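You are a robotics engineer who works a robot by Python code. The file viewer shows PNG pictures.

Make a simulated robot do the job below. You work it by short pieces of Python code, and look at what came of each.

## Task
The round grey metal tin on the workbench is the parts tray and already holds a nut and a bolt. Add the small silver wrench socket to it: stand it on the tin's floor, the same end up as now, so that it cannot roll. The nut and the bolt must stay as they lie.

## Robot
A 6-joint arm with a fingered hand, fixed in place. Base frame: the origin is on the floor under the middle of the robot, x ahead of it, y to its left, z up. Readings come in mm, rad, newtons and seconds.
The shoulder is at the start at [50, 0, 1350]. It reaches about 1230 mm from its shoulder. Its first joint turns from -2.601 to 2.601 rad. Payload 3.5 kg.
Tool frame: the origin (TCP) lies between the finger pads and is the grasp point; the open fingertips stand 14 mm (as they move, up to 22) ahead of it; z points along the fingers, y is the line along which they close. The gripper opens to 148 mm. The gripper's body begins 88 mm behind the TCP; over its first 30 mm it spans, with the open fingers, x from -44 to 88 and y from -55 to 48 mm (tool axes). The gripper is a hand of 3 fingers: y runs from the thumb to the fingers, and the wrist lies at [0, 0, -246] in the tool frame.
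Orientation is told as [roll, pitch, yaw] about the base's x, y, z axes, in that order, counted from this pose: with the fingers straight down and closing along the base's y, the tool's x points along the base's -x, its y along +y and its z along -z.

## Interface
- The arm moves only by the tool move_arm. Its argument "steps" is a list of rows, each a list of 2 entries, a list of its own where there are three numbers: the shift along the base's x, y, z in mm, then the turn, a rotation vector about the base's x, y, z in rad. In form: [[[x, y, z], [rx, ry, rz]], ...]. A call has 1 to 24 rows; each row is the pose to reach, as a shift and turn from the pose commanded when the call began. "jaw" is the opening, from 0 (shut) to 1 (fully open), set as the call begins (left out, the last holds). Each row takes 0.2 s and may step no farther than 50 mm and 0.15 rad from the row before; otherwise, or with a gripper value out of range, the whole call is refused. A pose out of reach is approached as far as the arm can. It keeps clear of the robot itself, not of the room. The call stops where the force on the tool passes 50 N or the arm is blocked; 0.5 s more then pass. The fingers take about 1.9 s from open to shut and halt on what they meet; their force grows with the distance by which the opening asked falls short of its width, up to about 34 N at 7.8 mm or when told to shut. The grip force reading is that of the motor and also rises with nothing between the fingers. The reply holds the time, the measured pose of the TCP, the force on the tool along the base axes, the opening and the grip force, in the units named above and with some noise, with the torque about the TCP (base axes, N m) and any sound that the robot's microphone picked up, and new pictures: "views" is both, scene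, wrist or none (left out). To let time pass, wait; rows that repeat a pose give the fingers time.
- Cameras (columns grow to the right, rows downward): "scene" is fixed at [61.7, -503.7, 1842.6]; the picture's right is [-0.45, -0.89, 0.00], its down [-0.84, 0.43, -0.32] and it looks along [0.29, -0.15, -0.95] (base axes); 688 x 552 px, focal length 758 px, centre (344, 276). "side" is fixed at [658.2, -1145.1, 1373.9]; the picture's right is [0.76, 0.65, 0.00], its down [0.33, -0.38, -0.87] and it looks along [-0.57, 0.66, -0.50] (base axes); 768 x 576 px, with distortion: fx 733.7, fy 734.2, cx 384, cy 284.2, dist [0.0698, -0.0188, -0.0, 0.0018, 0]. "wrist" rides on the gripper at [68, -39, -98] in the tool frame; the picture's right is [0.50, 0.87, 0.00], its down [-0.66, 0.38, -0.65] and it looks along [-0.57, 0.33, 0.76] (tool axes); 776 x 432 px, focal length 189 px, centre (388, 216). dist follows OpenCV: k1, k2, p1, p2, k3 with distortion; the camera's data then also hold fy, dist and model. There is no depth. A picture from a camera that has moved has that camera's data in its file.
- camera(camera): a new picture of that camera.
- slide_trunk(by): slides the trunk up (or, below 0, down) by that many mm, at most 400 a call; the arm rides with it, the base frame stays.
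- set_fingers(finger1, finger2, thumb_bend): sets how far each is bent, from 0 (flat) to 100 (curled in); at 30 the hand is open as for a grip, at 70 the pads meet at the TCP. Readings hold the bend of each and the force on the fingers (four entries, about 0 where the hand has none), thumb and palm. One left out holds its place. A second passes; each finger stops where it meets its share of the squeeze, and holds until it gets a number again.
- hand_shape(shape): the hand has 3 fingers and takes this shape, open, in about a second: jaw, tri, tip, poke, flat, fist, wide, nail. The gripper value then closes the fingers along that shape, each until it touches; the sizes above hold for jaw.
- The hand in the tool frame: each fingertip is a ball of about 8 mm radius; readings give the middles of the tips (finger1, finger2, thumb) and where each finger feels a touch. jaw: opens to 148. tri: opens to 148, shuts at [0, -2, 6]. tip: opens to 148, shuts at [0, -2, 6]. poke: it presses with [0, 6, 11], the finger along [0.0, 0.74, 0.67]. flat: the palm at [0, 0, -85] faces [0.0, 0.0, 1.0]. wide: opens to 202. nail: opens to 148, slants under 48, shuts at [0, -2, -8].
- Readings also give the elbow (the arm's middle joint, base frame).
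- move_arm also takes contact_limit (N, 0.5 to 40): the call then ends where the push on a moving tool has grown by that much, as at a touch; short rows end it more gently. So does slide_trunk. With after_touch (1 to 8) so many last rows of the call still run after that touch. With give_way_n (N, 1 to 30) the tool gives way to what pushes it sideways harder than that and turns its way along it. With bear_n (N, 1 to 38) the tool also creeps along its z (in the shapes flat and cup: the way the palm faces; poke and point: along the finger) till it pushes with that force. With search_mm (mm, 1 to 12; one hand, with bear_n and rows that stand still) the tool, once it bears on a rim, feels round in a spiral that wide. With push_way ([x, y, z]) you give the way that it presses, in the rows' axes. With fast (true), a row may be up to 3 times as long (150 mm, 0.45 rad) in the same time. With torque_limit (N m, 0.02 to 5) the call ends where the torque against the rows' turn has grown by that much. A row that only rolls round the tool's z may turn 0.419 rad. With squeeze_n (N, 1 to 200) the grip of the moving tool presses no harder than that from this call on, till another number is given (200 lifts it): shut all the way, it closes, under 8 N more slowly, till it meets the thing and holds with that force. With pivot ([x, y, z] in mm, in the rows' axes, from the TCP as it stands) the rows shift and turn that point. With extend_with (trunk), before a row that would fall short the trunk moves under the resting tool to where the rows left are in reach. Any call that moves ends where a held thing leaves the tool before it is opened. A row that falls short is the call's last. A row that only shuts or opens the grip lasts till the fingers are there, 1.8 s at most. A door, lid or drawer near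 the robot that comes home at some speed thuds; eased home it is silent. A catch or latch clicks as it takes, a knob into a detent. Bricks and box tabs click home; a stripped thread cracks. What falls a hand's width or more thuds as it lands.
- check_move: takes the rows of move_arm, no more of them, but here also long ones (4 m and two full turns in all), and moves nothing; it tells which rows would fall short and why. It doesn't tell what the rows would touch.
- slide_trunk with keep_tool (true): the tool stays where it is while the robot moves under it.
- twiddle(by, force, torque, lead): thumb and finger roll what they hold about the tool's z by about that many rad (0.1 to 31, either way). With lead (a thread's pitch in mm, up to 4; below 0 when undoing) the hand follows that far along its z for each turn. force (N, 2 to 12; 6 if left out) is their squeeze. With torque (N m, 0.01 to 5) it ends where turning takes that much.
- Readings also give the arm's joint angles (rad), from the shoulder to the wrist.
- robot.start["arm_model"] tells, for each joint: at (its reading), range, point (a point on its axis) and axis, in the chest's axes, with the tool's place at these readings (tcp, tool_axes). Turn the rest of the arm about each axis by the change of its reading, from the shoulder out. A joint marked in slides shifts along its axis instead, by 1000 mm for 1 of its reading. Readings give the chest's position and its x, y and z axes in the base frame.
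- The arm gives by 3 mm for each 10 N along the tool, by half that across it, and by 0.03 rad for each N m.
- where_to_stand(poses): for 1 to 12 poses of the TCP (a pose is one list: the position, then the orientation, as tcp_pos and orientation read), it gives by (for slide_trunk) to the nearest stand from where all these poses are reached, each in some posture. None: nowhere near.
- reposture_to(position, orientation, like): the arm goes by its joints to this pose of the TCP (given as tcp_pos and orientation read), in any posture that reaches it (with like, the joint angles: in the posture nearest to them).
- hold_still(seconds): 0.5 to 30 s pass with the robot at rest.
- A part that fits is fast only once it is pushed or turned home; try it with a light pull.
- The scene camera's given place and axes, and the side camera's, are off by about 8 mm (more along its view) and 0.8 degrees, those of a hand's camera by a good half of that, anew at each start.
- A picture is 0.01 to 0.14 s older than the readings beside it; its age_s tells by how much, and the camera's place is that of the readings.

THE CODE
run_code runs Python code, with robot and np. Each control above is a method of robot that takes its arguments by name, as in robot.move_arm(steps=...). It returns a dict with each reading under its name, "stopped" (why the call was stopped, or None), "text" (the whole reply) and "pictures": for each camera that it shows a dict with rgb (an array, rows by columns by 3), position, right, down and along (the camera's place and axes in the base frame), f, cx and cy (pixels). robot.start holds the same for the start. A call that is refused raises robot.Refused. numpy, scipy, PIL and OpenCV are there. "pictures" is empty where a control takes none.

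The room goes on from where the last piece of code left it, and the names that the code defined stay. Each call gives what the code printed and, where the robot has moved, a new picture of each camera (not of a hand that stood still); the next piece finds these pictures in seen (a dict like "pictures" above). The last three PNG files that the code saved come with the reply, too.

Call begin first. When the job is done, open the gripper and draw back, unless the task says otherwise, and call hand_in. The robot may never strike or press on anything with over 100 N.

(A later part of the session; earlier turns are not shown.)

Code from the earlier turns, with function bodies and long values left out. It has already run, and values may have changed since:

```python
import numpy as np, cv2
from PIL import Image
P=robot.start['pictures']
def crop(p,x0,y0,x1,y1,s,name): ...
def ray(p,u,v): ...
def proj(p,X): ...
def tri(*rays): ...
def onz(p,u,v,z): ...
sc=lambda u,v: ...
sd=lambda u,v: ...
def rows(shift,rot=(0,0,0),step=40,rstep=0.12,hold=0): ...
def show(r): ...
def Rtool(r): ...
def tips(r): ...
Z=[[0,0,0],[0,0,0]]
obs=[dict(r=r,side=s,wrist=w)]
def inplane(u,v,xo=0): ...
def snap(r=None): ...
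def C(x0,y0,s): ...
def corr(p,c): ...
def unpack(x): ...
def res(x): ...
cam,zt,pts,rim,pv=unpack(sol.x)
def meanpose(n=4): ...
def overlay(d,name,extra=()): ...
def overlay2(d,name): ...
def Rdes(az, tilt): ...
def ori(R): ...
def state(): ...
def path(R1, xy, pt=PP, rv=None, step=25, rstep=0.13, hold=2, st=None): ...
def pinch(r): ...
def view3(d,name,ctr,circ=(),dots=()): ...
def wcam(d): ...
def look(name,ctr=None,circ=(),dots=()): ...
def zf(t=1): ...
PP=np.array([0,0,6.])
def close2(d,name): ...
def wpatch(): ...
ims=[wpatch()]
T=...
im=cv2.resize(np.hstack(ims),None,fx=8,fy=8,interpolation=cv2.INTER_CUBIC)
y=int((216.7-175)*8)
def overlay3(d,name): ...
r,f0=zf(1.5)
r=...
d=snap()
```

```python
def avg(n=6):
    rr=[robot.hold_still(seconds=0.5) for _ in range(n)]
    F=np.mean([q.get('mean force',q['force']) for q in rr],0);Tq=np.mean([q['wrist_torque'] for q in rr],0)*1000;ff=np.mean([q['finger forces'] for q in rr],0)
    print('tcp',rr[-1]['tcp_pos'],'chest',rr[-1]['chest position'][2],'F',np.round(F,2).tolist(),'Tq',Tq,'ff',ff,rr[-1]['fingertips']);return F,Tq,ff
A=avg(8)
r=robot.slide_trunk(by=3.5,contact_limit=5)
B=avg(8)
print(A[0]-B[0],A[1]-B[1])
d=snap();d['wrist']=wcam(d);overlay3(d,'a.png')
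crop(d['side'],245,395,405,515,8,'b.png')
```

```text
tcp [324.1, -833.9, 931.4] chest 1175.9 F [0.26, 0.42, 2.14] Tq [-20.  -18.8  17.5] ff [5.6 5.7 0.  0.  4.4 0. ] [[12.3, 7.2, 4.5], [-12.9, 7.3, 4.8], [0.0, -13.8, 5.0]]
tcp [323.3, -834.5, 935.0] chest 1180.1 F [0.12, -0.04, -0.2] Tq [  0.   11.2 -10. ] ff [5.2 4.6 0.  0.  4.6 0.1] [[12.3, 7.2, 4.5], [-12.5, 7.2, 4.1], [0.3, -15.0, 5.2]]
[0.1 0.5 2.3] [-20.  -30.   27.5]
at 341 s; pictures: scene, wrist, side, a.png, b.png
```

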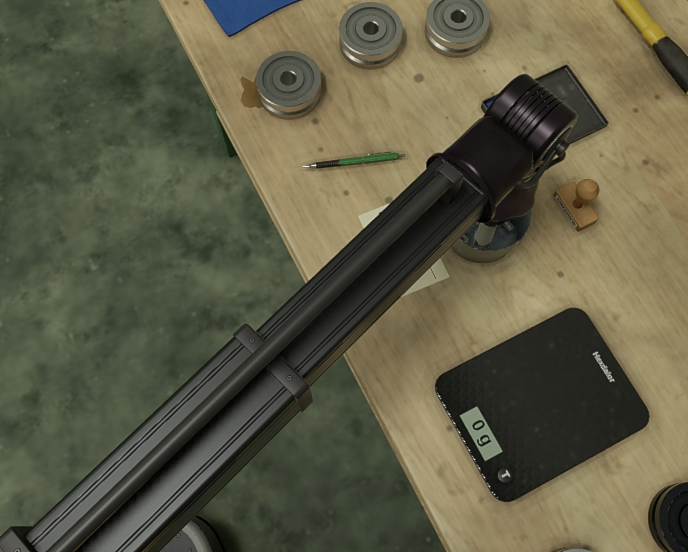

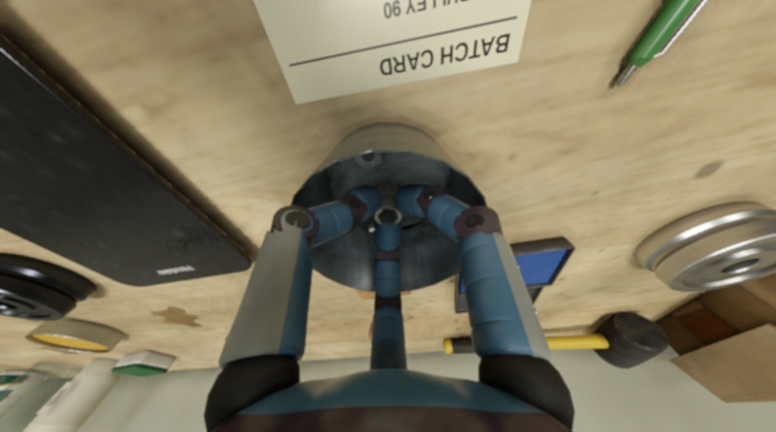

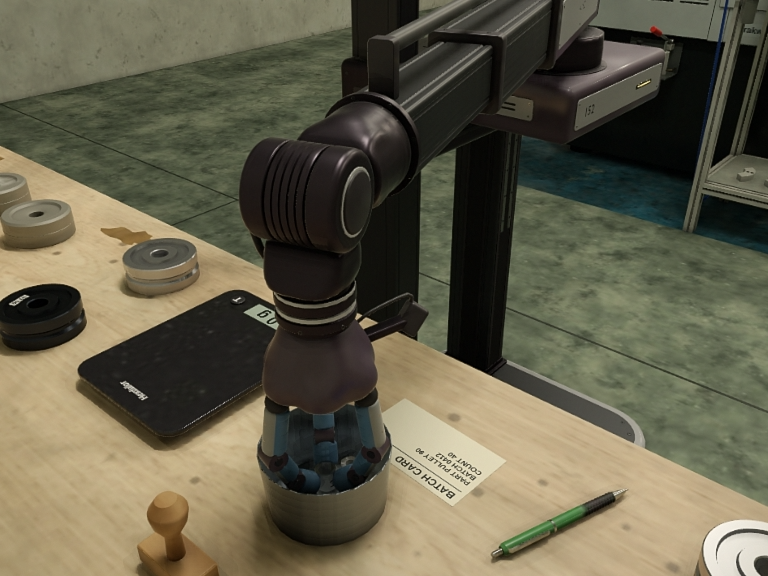

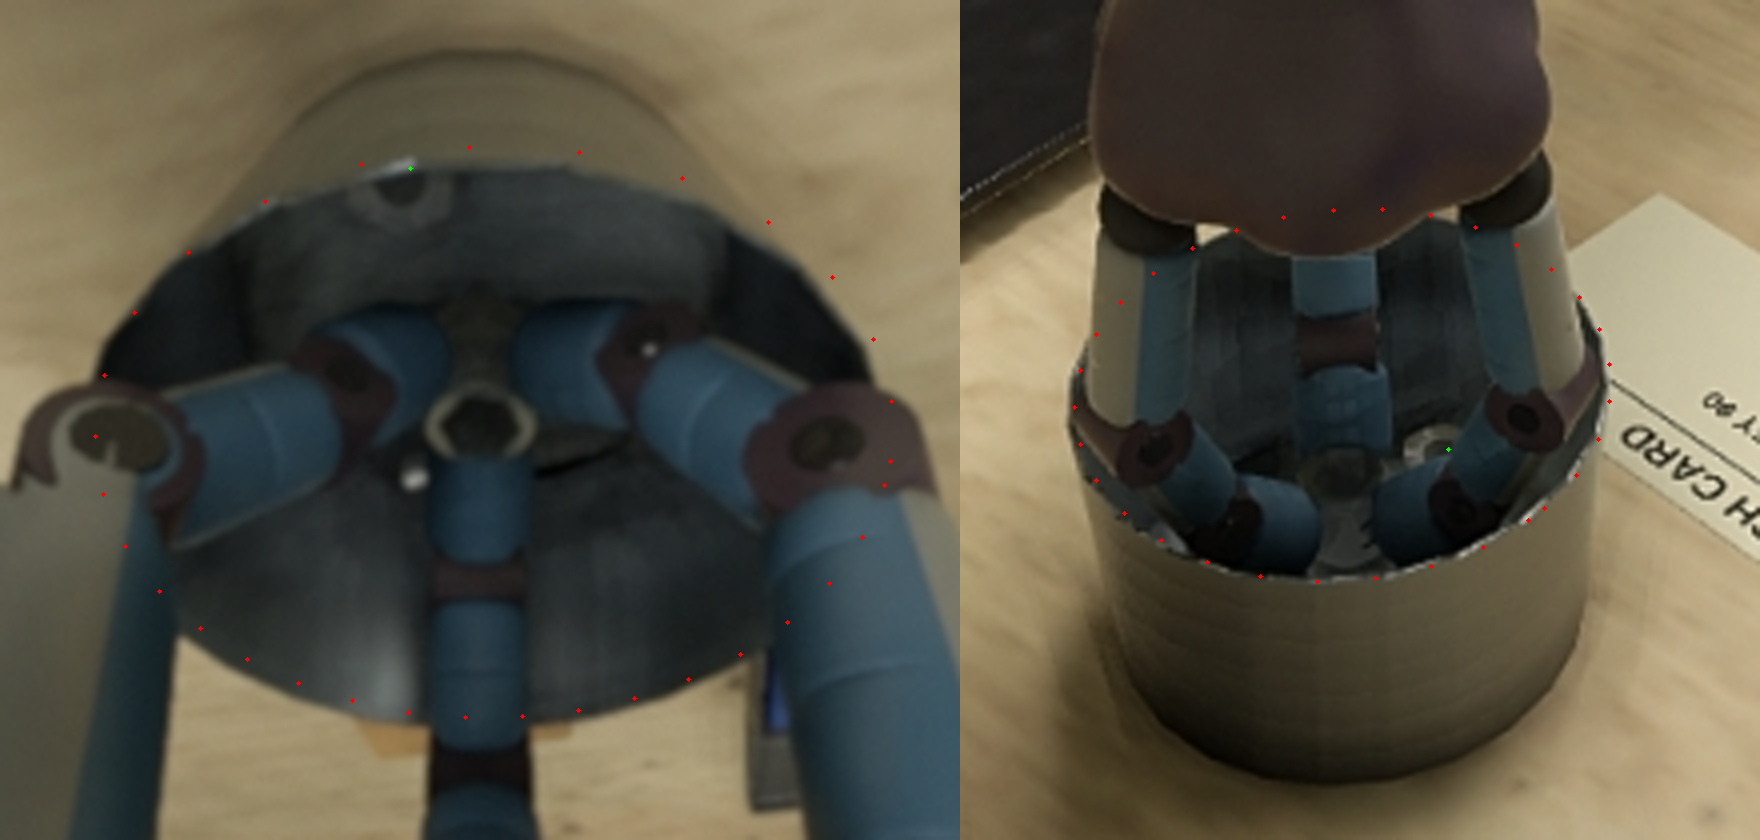

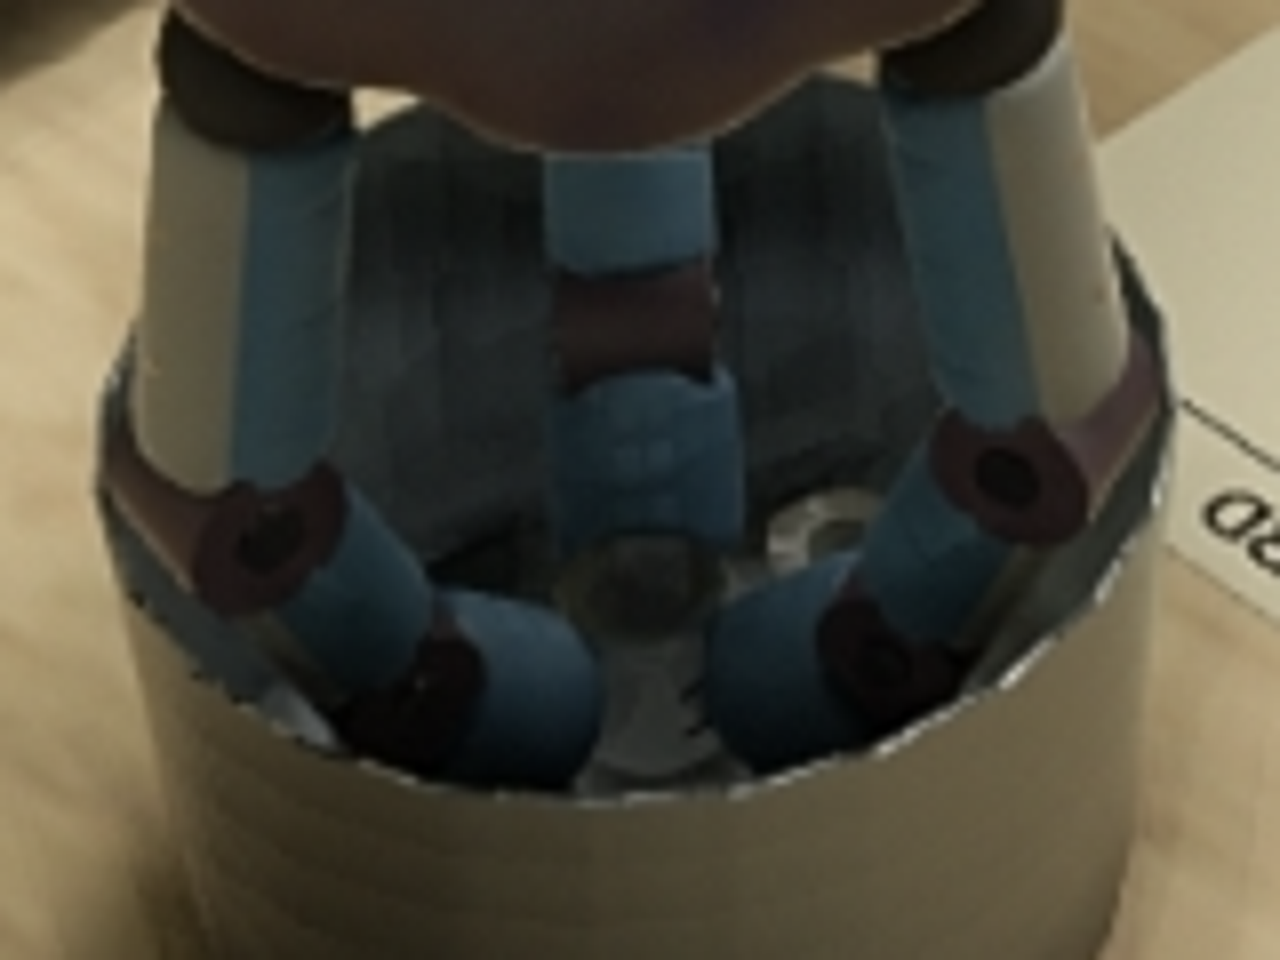

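```python
ims=[wpatch()]
for sq in (3,1.5,1):
    r=robot.move_arm(steps=[Z]*7,jaw=0,squeeze_n=sq);print(sq,r['stopped'],r['opening'],r['grasp_force']);avg(3);ims.append(wpatch())
im=cv2.resize(np.hstack(ims),None,fx=7,fy=7,interpolation=cv2.INTER_CUBIC);y=int((216.7-175)*7);cv2.line(im,(0,y),(1700,y),(255,0,0),1);Image.fromarray(im).save('a.png')
d=snap();d['wrist']=wcam(d);crop(d['side'],245,395,405,515,8,'b.png')
```

```text
3 None 14.9 2.8
tcp [323.3, -834.5, 935.0] chest 1180.1 F [-0.05, -0.11, -0.35] Tq [-3.3  3.3  3.3] ff [2.2 1.9 0.  0.  1.9 0. ] [[13.3, 7.9, 6.1], [-12.7, 8.0, 5.8], [-0.6, -13.7, 6.7]]
1.5 None 15.9 1.4
tcp [323.3, -834.5, 935.0] chest 1180.1 F [0.17, -0.05, -0.11] Tq [ 0.  -6.7 23.3] ff [1.1 1.1 0.1 0.1 0.8 0. ] [[12.2, 8.3, 5.9], [-13.7, 8.1, 6.0], [0.1, -15.5, 5.8]]
1 None 15.4 1.4
tcp [323.3, -834.5, 935.0] chest 1180.1 F [-0.08, 0.22, -0.18] Tq [ 6.7 -3.3 10. ] ff [0.7 0.7 0.  0.  0.7 0.1] [[12.8, 8.1, 6.5], [-14.1, 8.4, 5.6], [0.1, -15.5, 5.8]]
at 351 s; pictures: scene, wrist, side, a.png, b.png
```

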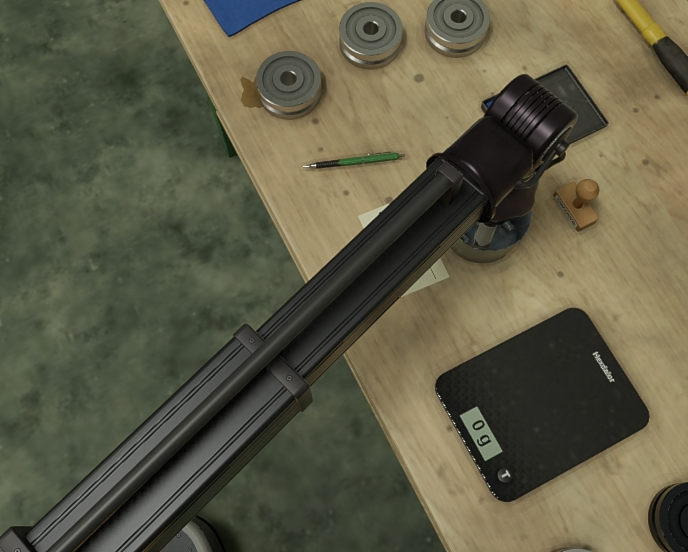

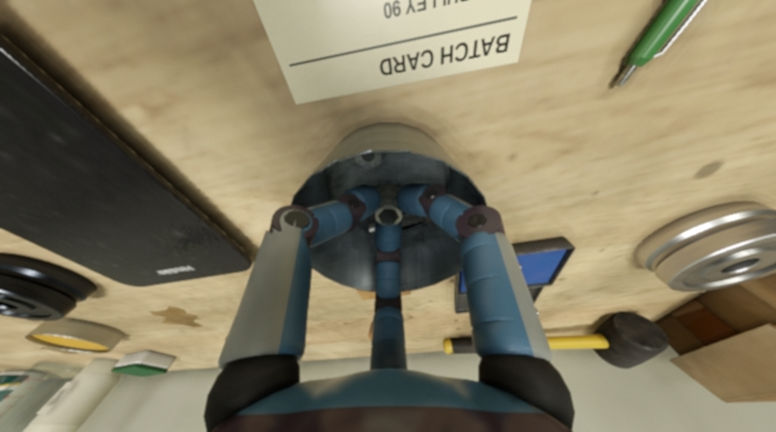

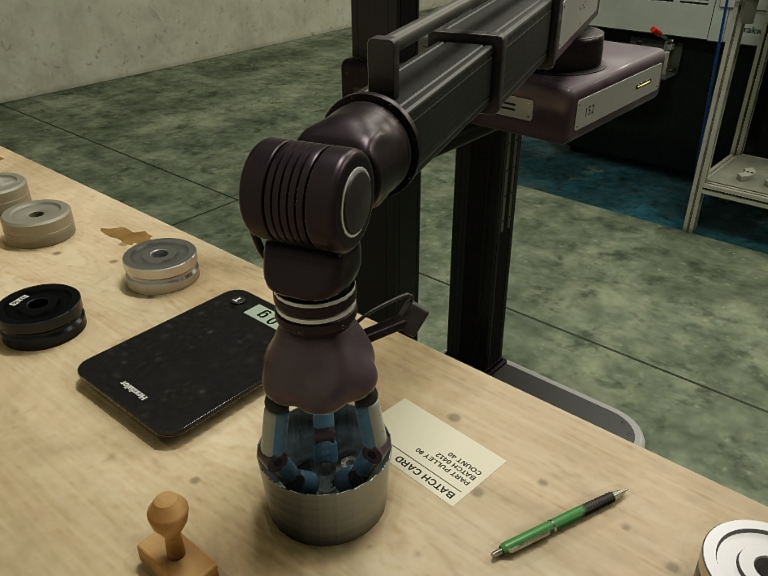

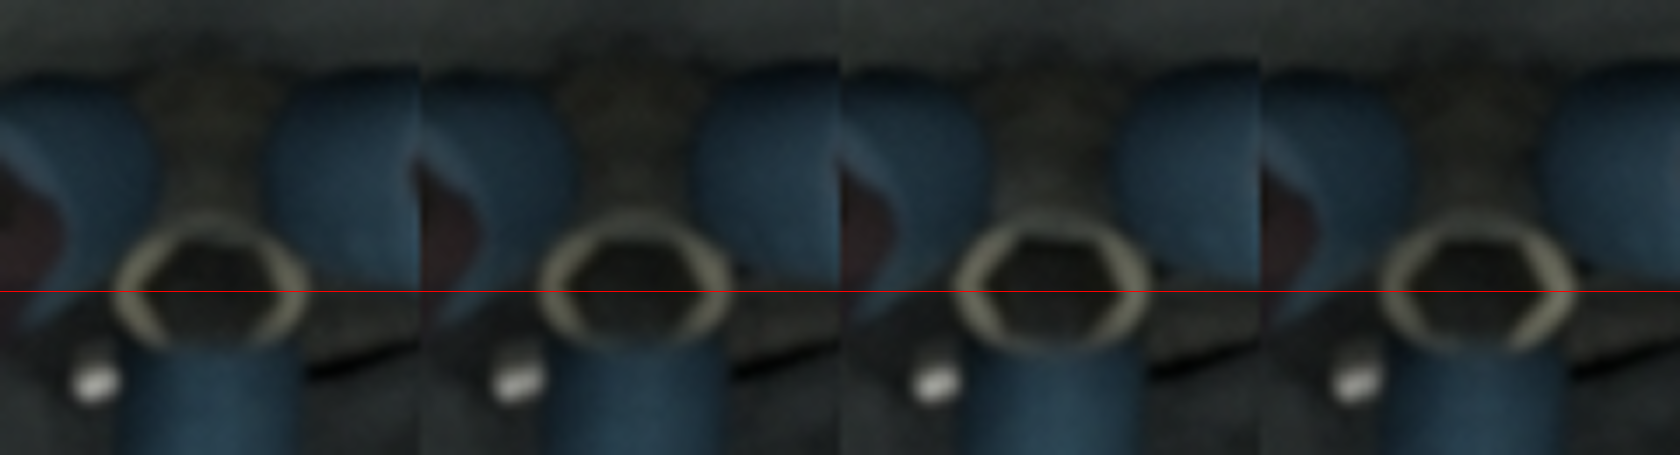

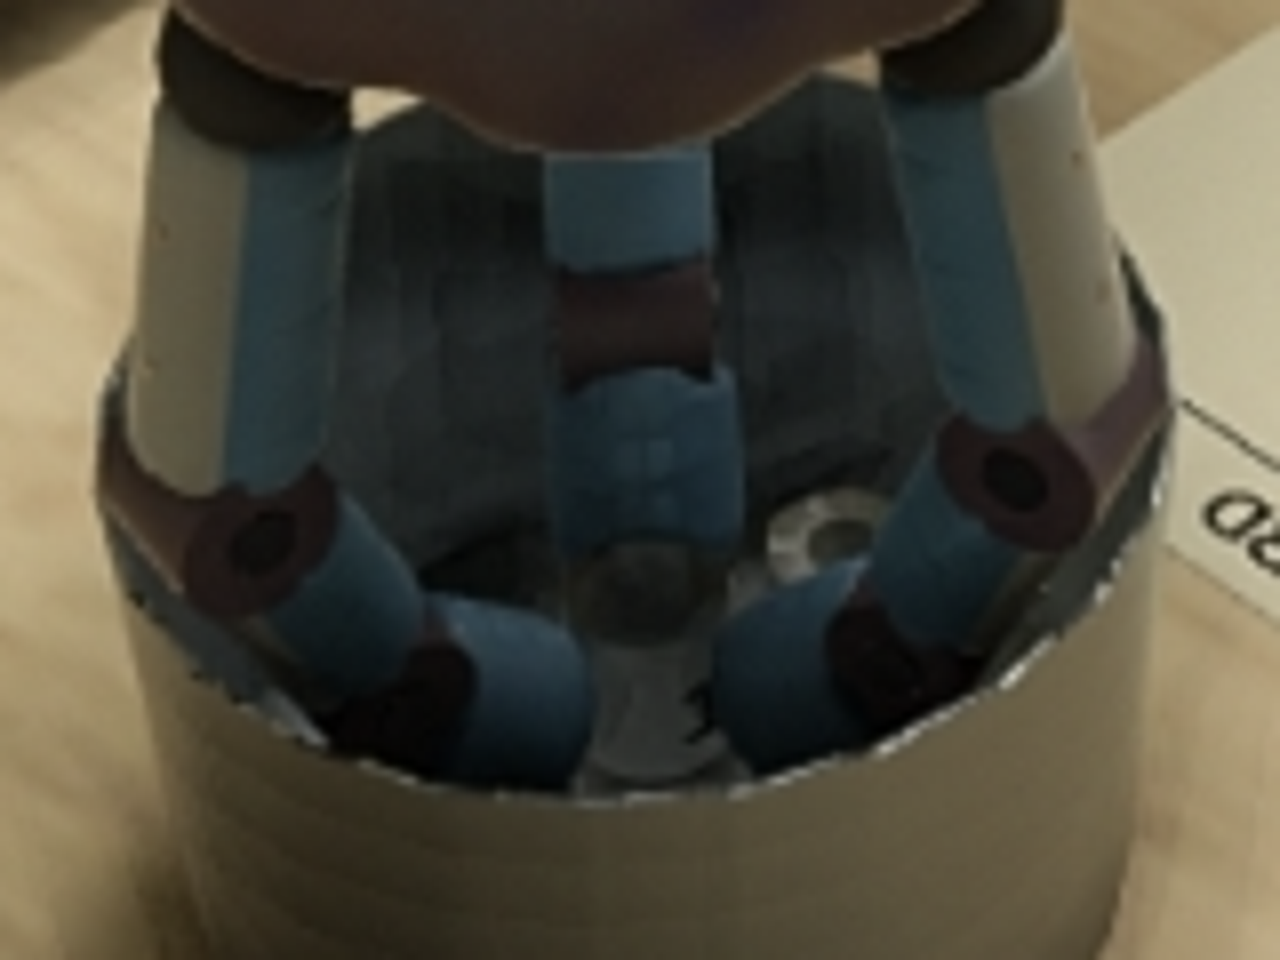

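```python
ims=[wpatch()]
r=robot.move_arm(steps=[Z]*6,jaw=19.5/148);print(r['text']);avg(4);ims.append(wpatch())
im=cv2.resize(np.hstack(ims),None,fx=9,fy=9,interpolation=cv2.INTER_CUBIC);y=int((216.7-175)*9);cv2.line(im,(0,y),(1700,y),(255,0,0),1);Image.fromarray(np.clip(im*1.6,0,255).astype(np.uint8)).save('a.png')
d=snap();d['wrist']=wcam(d);crop(d['side'],245,395,405,515,8,'b.png')
```

```text
time: 352.6
tcp_pos: [323.3, -834.3, 935.1]
orientation: [0.0, 0.003, -2.321]
force: [0.4, 0.6, 0.1]
mean force: [0.2, 0.38, 0.01]
wrist_torque: [-0.03, 0.04, -0.05]
opening: 19.1
grasp_force: 0.0
shape: tip
bend: [65.0, 65.0, 65.0]
finger forces: [0.7, 1.1, 0.0, 0.1, 0.1, 0.0]
fingertips: [[14.4, 9.7, 5.1], [-15.3, 8.5, 5.4], [0.6, -17.3, 5.7]]
touch: [[44.5, 25.1, -26.1], [-44.3, 25.3, -25.5], -]
joint angles: [1.253, 0.0, 0.22, 0.22, 0.002, -1.574, -0.503]
elbow: [291.6, -741.4, 1177.5]
joints allow a turn about the tool's z of: [3.491, -2.443]
trunk travel left (down, up): [-695.0, 275.0]
chest position: [-0.7, -0.2, 1180.1]
chest axes: [[1.0, 0.0, 0.0001], [0.0, 1.0, 0.0], [-0.0001, 0.0, 1.0]]
tcp [323.1, -834.2, 935.2] chest 1180.1 F [-0.34, 0.57, 0.82] Tq [-25.  -25.    2.5] ff [1.9 2.2 0.1 0.1 0.  0. ] [[14.6, 9.6, 6.0], [-16.8, 8.7, 5.6], [0.6, -17.3, 5.7]]
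at 355 s; pictures: scene, wrist, side, a.png, b.png
```

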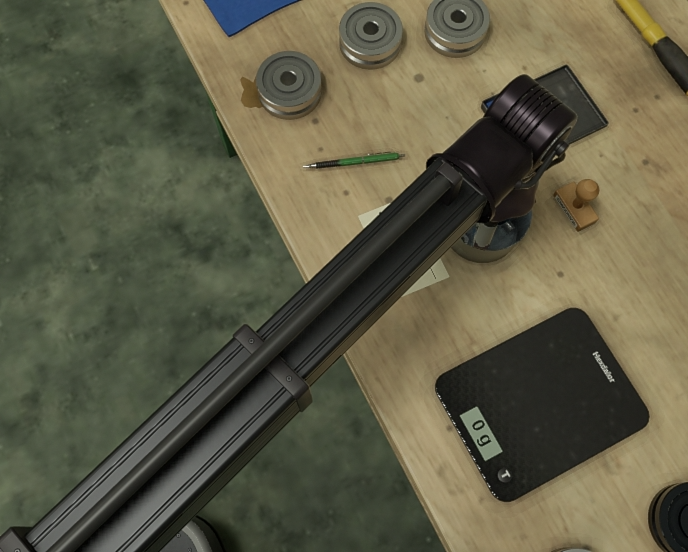

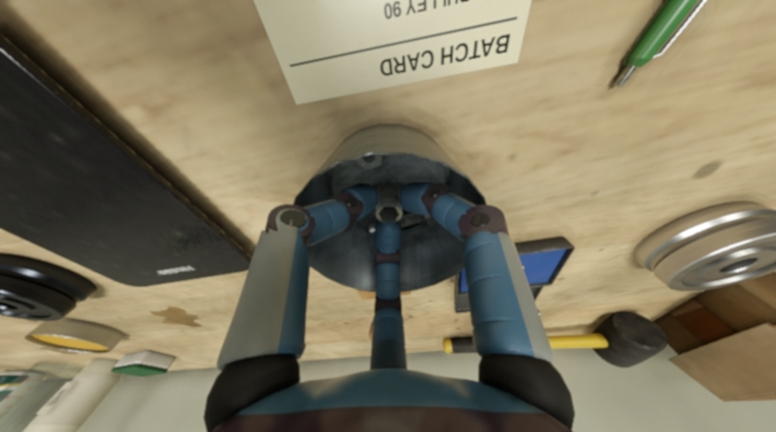

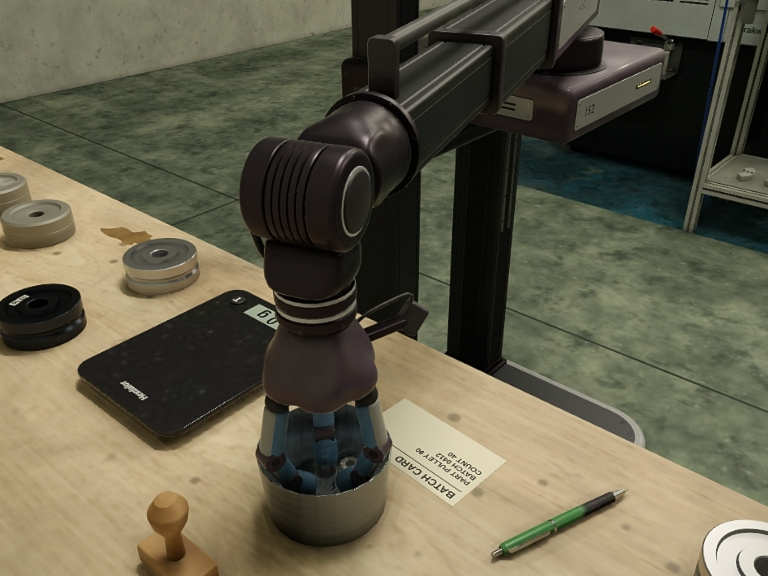

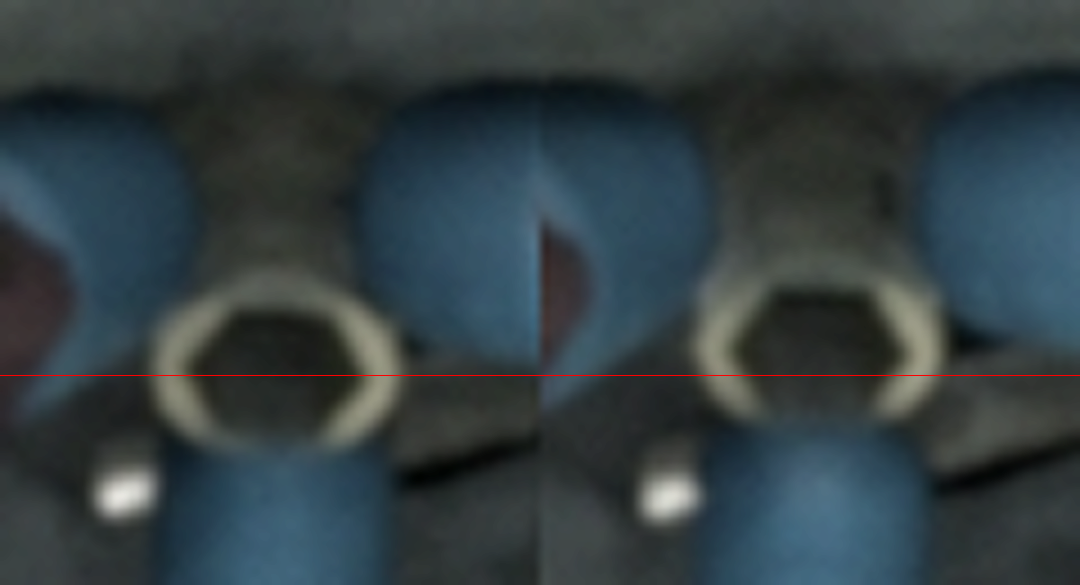

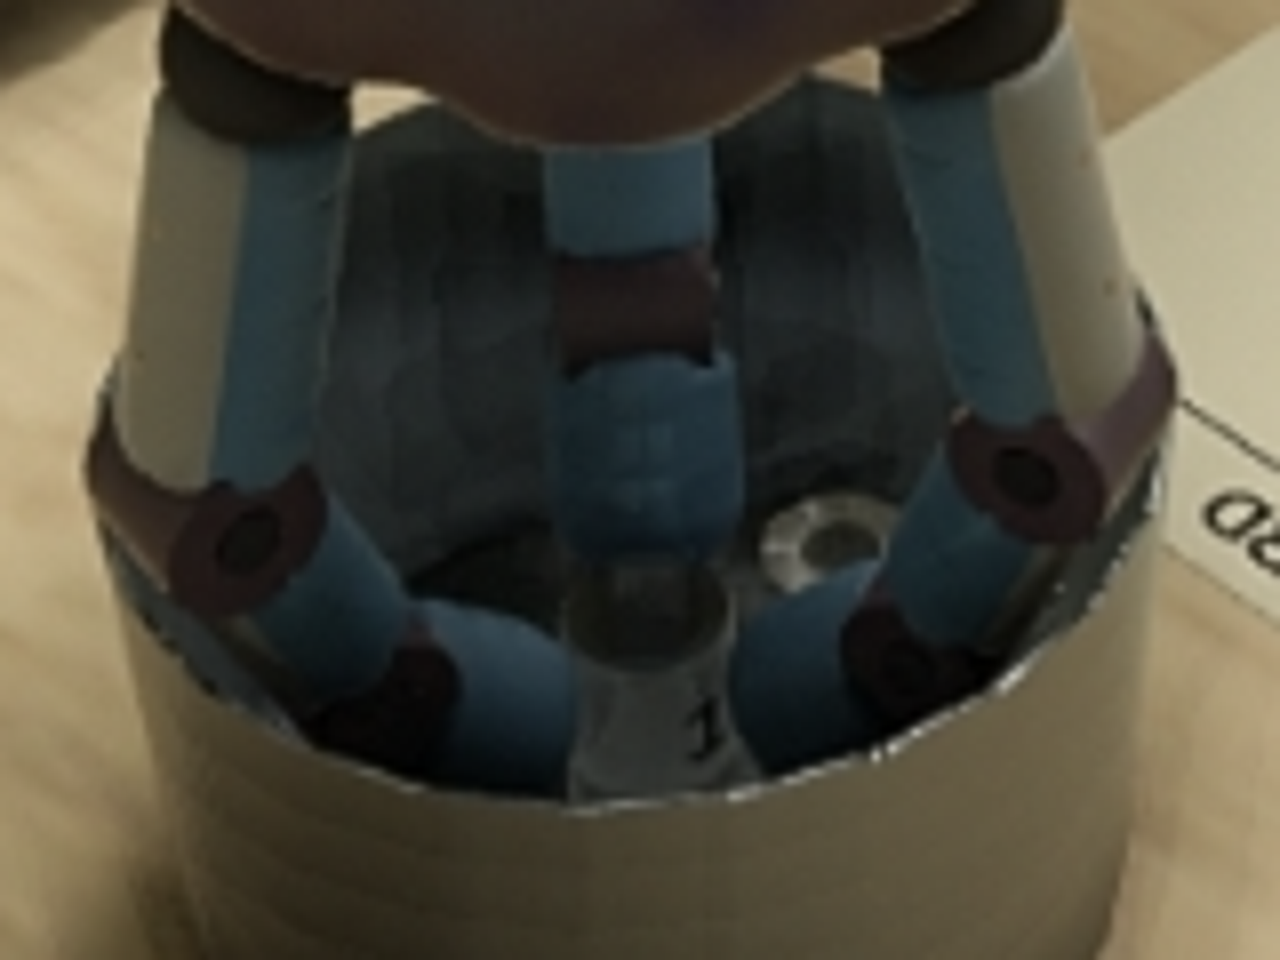

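```python
ims=[wpatch()]
r=robot.slide_trunk(by=4.5,contact_limit=5);print(r['stopped'],r['tcp_pos'],r['finger forces'],r.get('touch'));ims.append(wpatch())
r=robot.move_arm(steps=[Z]*4,jaw=23/148);print(r['opening'],r['finger forces'],r.get('touch'))
r=robot.slide_trunk(by=12,contact_limit=5);print(r['stopped'],r['tcp_pos'],r['finger forces'],r.get('touch'));ims.append(wpatch())
im=cv2.resize(np.hstack(ims),None,fx=9,fy=9,interpolation=cv2.INTER_CUBIC);Image.fromarray(np.clip(im*1.6,0,255).astype(np.uint8)).save('a.png')
d=snap();d['wrist']=wcam(d);crop(d['side'],245,395,405,515,8,'b.png')
```

```text
None [324.1, -834.5, 938.1] [0.0, 0.1, 0.0, 0.0, 0.0, 0.0] None
22.9 [0.1, 0.0, 0.0, 0.0, 0.1, 0.0] None
None [323.8, -833.5, 950.8] [0.0, 0.1, 0.0, 0.0, 0.0, 0.0] None
at 359 s; pictures: scene, wrist, side, a.png, b.png
```

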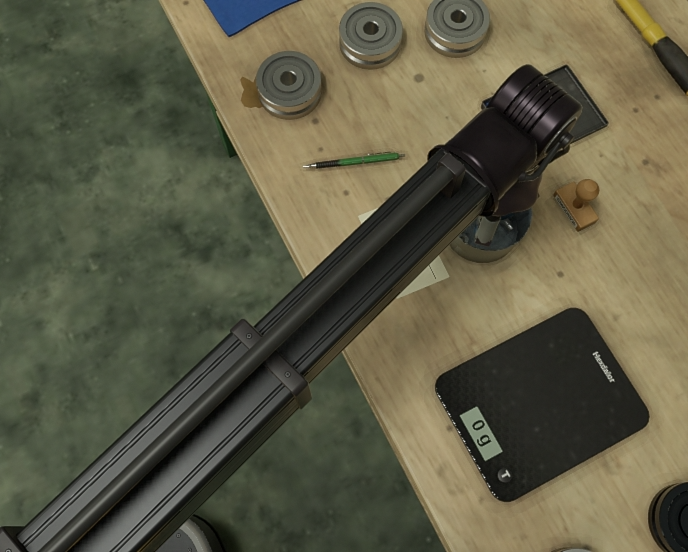

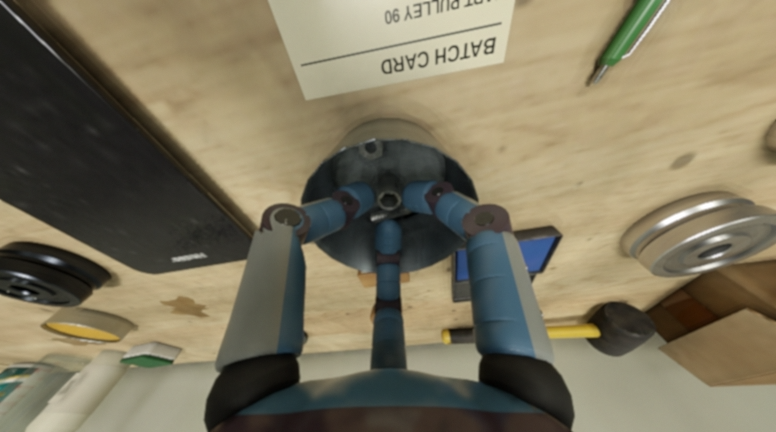

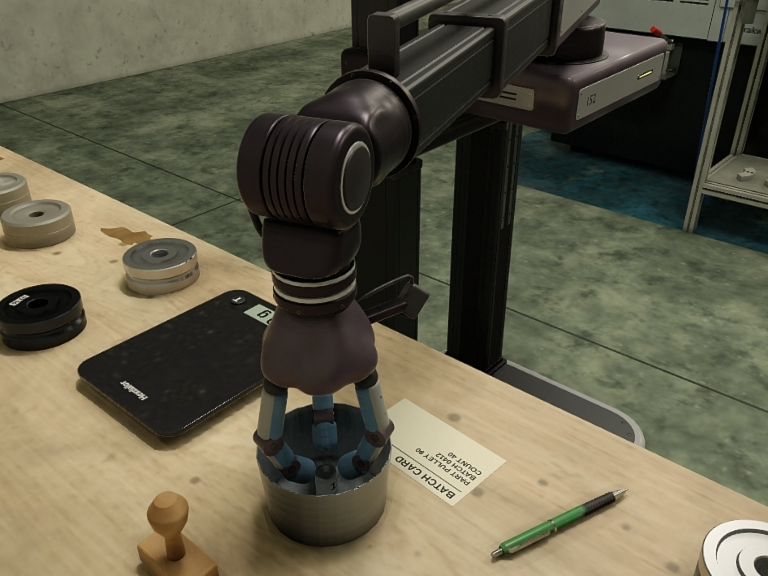

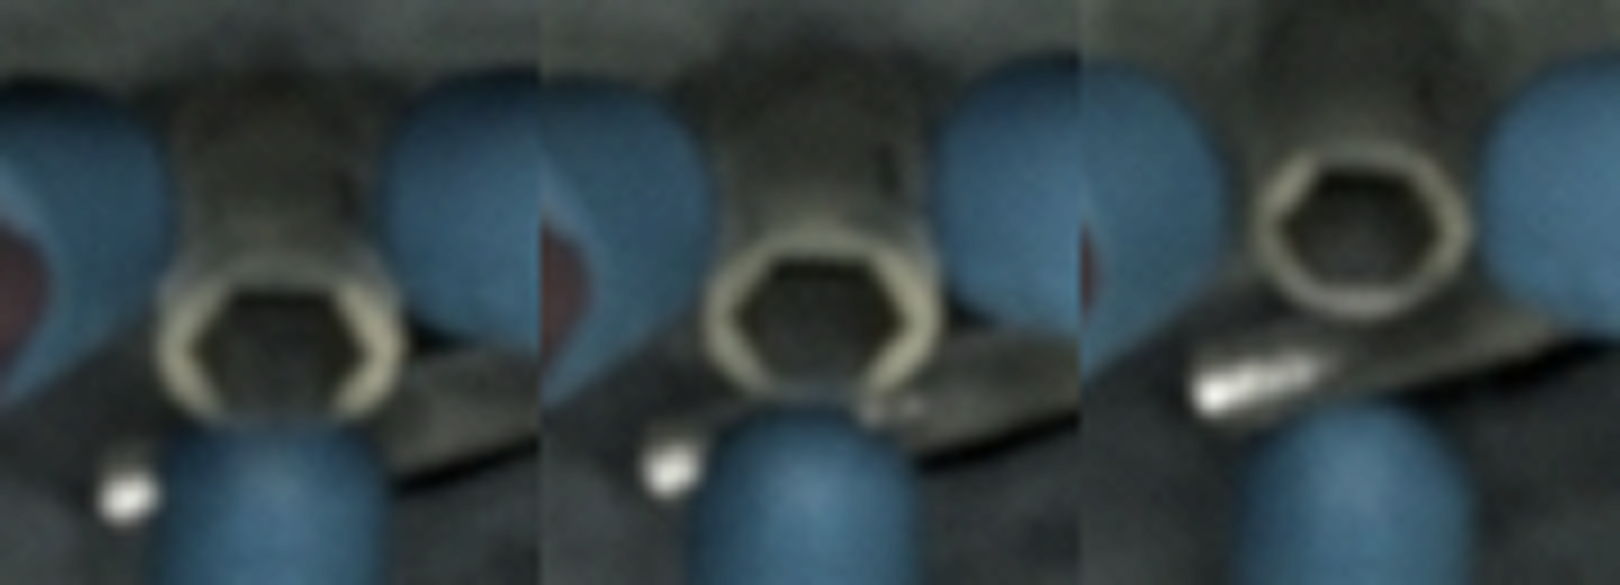

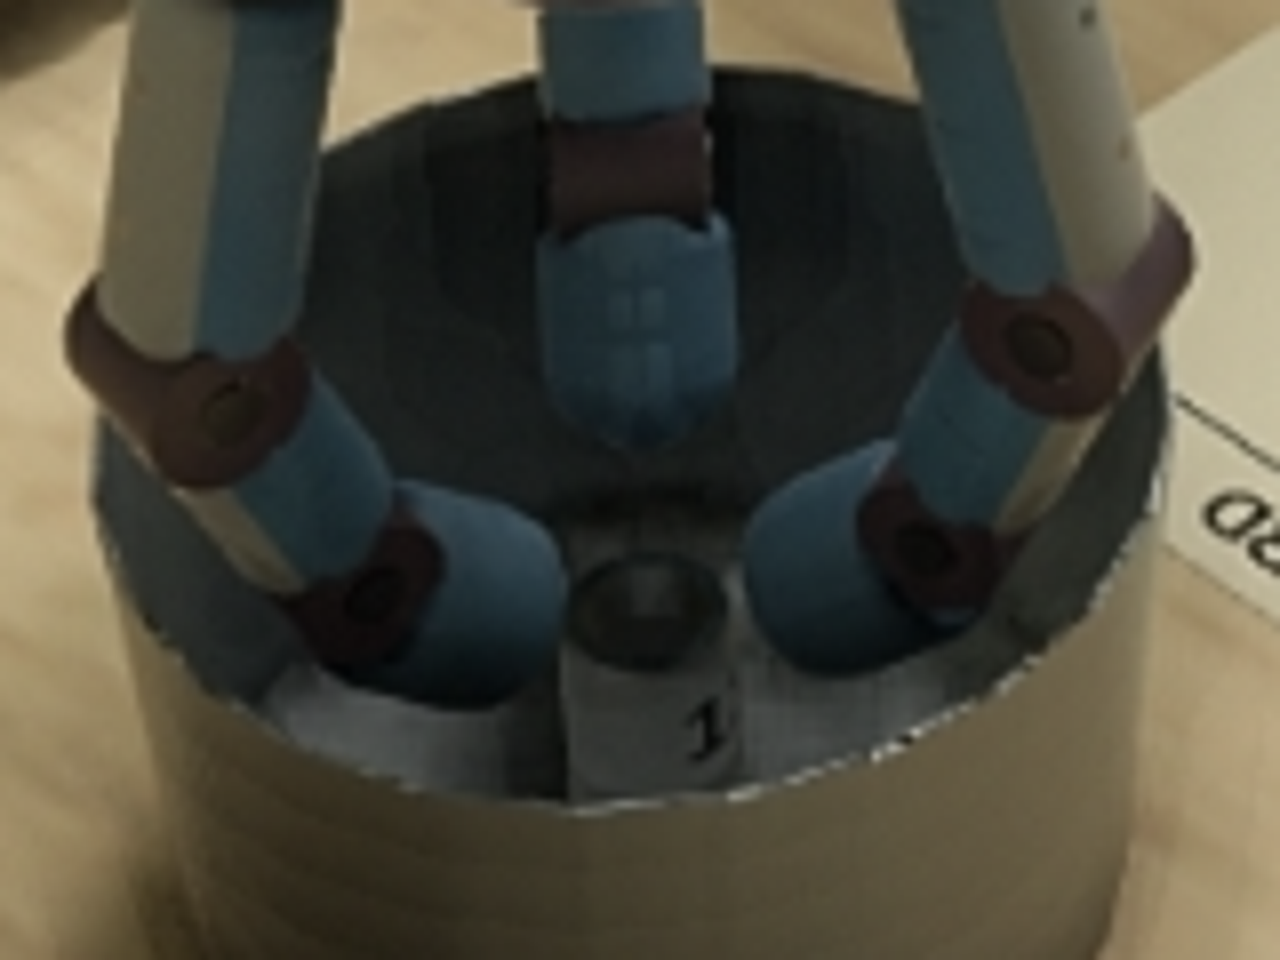

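```python
r=robot.slide_trunk(by=40,contact_limit=5);print(r['stopped'],r['tcp_pos'])
r=robot.slide_trunk(by=45);print(r['stopped'],r['tcp_pos'])
r=robot.move_arm(steps=[Z]*10,jaw=1,squeeze_n=200)
wtop=robot.camera(camera='wrist')['pictures']['wrist']
r=robot.slide_trunk(by=80);print(r['stopped'],r['tcp_pos'])
st=path(Rdes(317,0),[0,-560],pt=PP,step=30);c=robot.check_move(steps=st);print(c['text'])
if c['text'].startswith('every'): r=robot.move_arm(steps=st);print(r['stopped'],r['tcp_pos'],r['opening'])
robot.hold_still(seconds=2)
d=snap()
def two(a,b,box,s_):
    x0,y0,x1,y1=box
    return cv2.resize(np.hstack([a['rgb'][y0:y1,x0:x1],b['rgb'][y0:y1,x0:x1]]),None,fx=s_,fy=s_,interpolation=cv2.INTER_CUBIC)
Image.fromarray(two(P['scene'],d['scene'],(432,160,542,270),7)).save('a.png')
Image.fromarray(two(P['side'],d['side'],(245,390,405,550),5)).save('b.png')
Image.fromarray(two(obs[2]['wrist'],wtop,(318,85,458,225),6)).save('c.png')
```

```text
None [325.0, -834.3, 991.5]
None [321.8, -834.9, 1036.2]
None [325.3, -834.1, 1116.6]
every row is in reach
fingertips at the last pose, as now bent (base frame): [[80.0, -536.0, 1111.0], [-18.0, -640.0, 1110.0], [-59.0, -505.0, 1110.0]]
None [2.0, -561.9, 1115.5] 147.4
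at 375 s; pictures: scene, wrist, side, a.png, b.png, c.png
```

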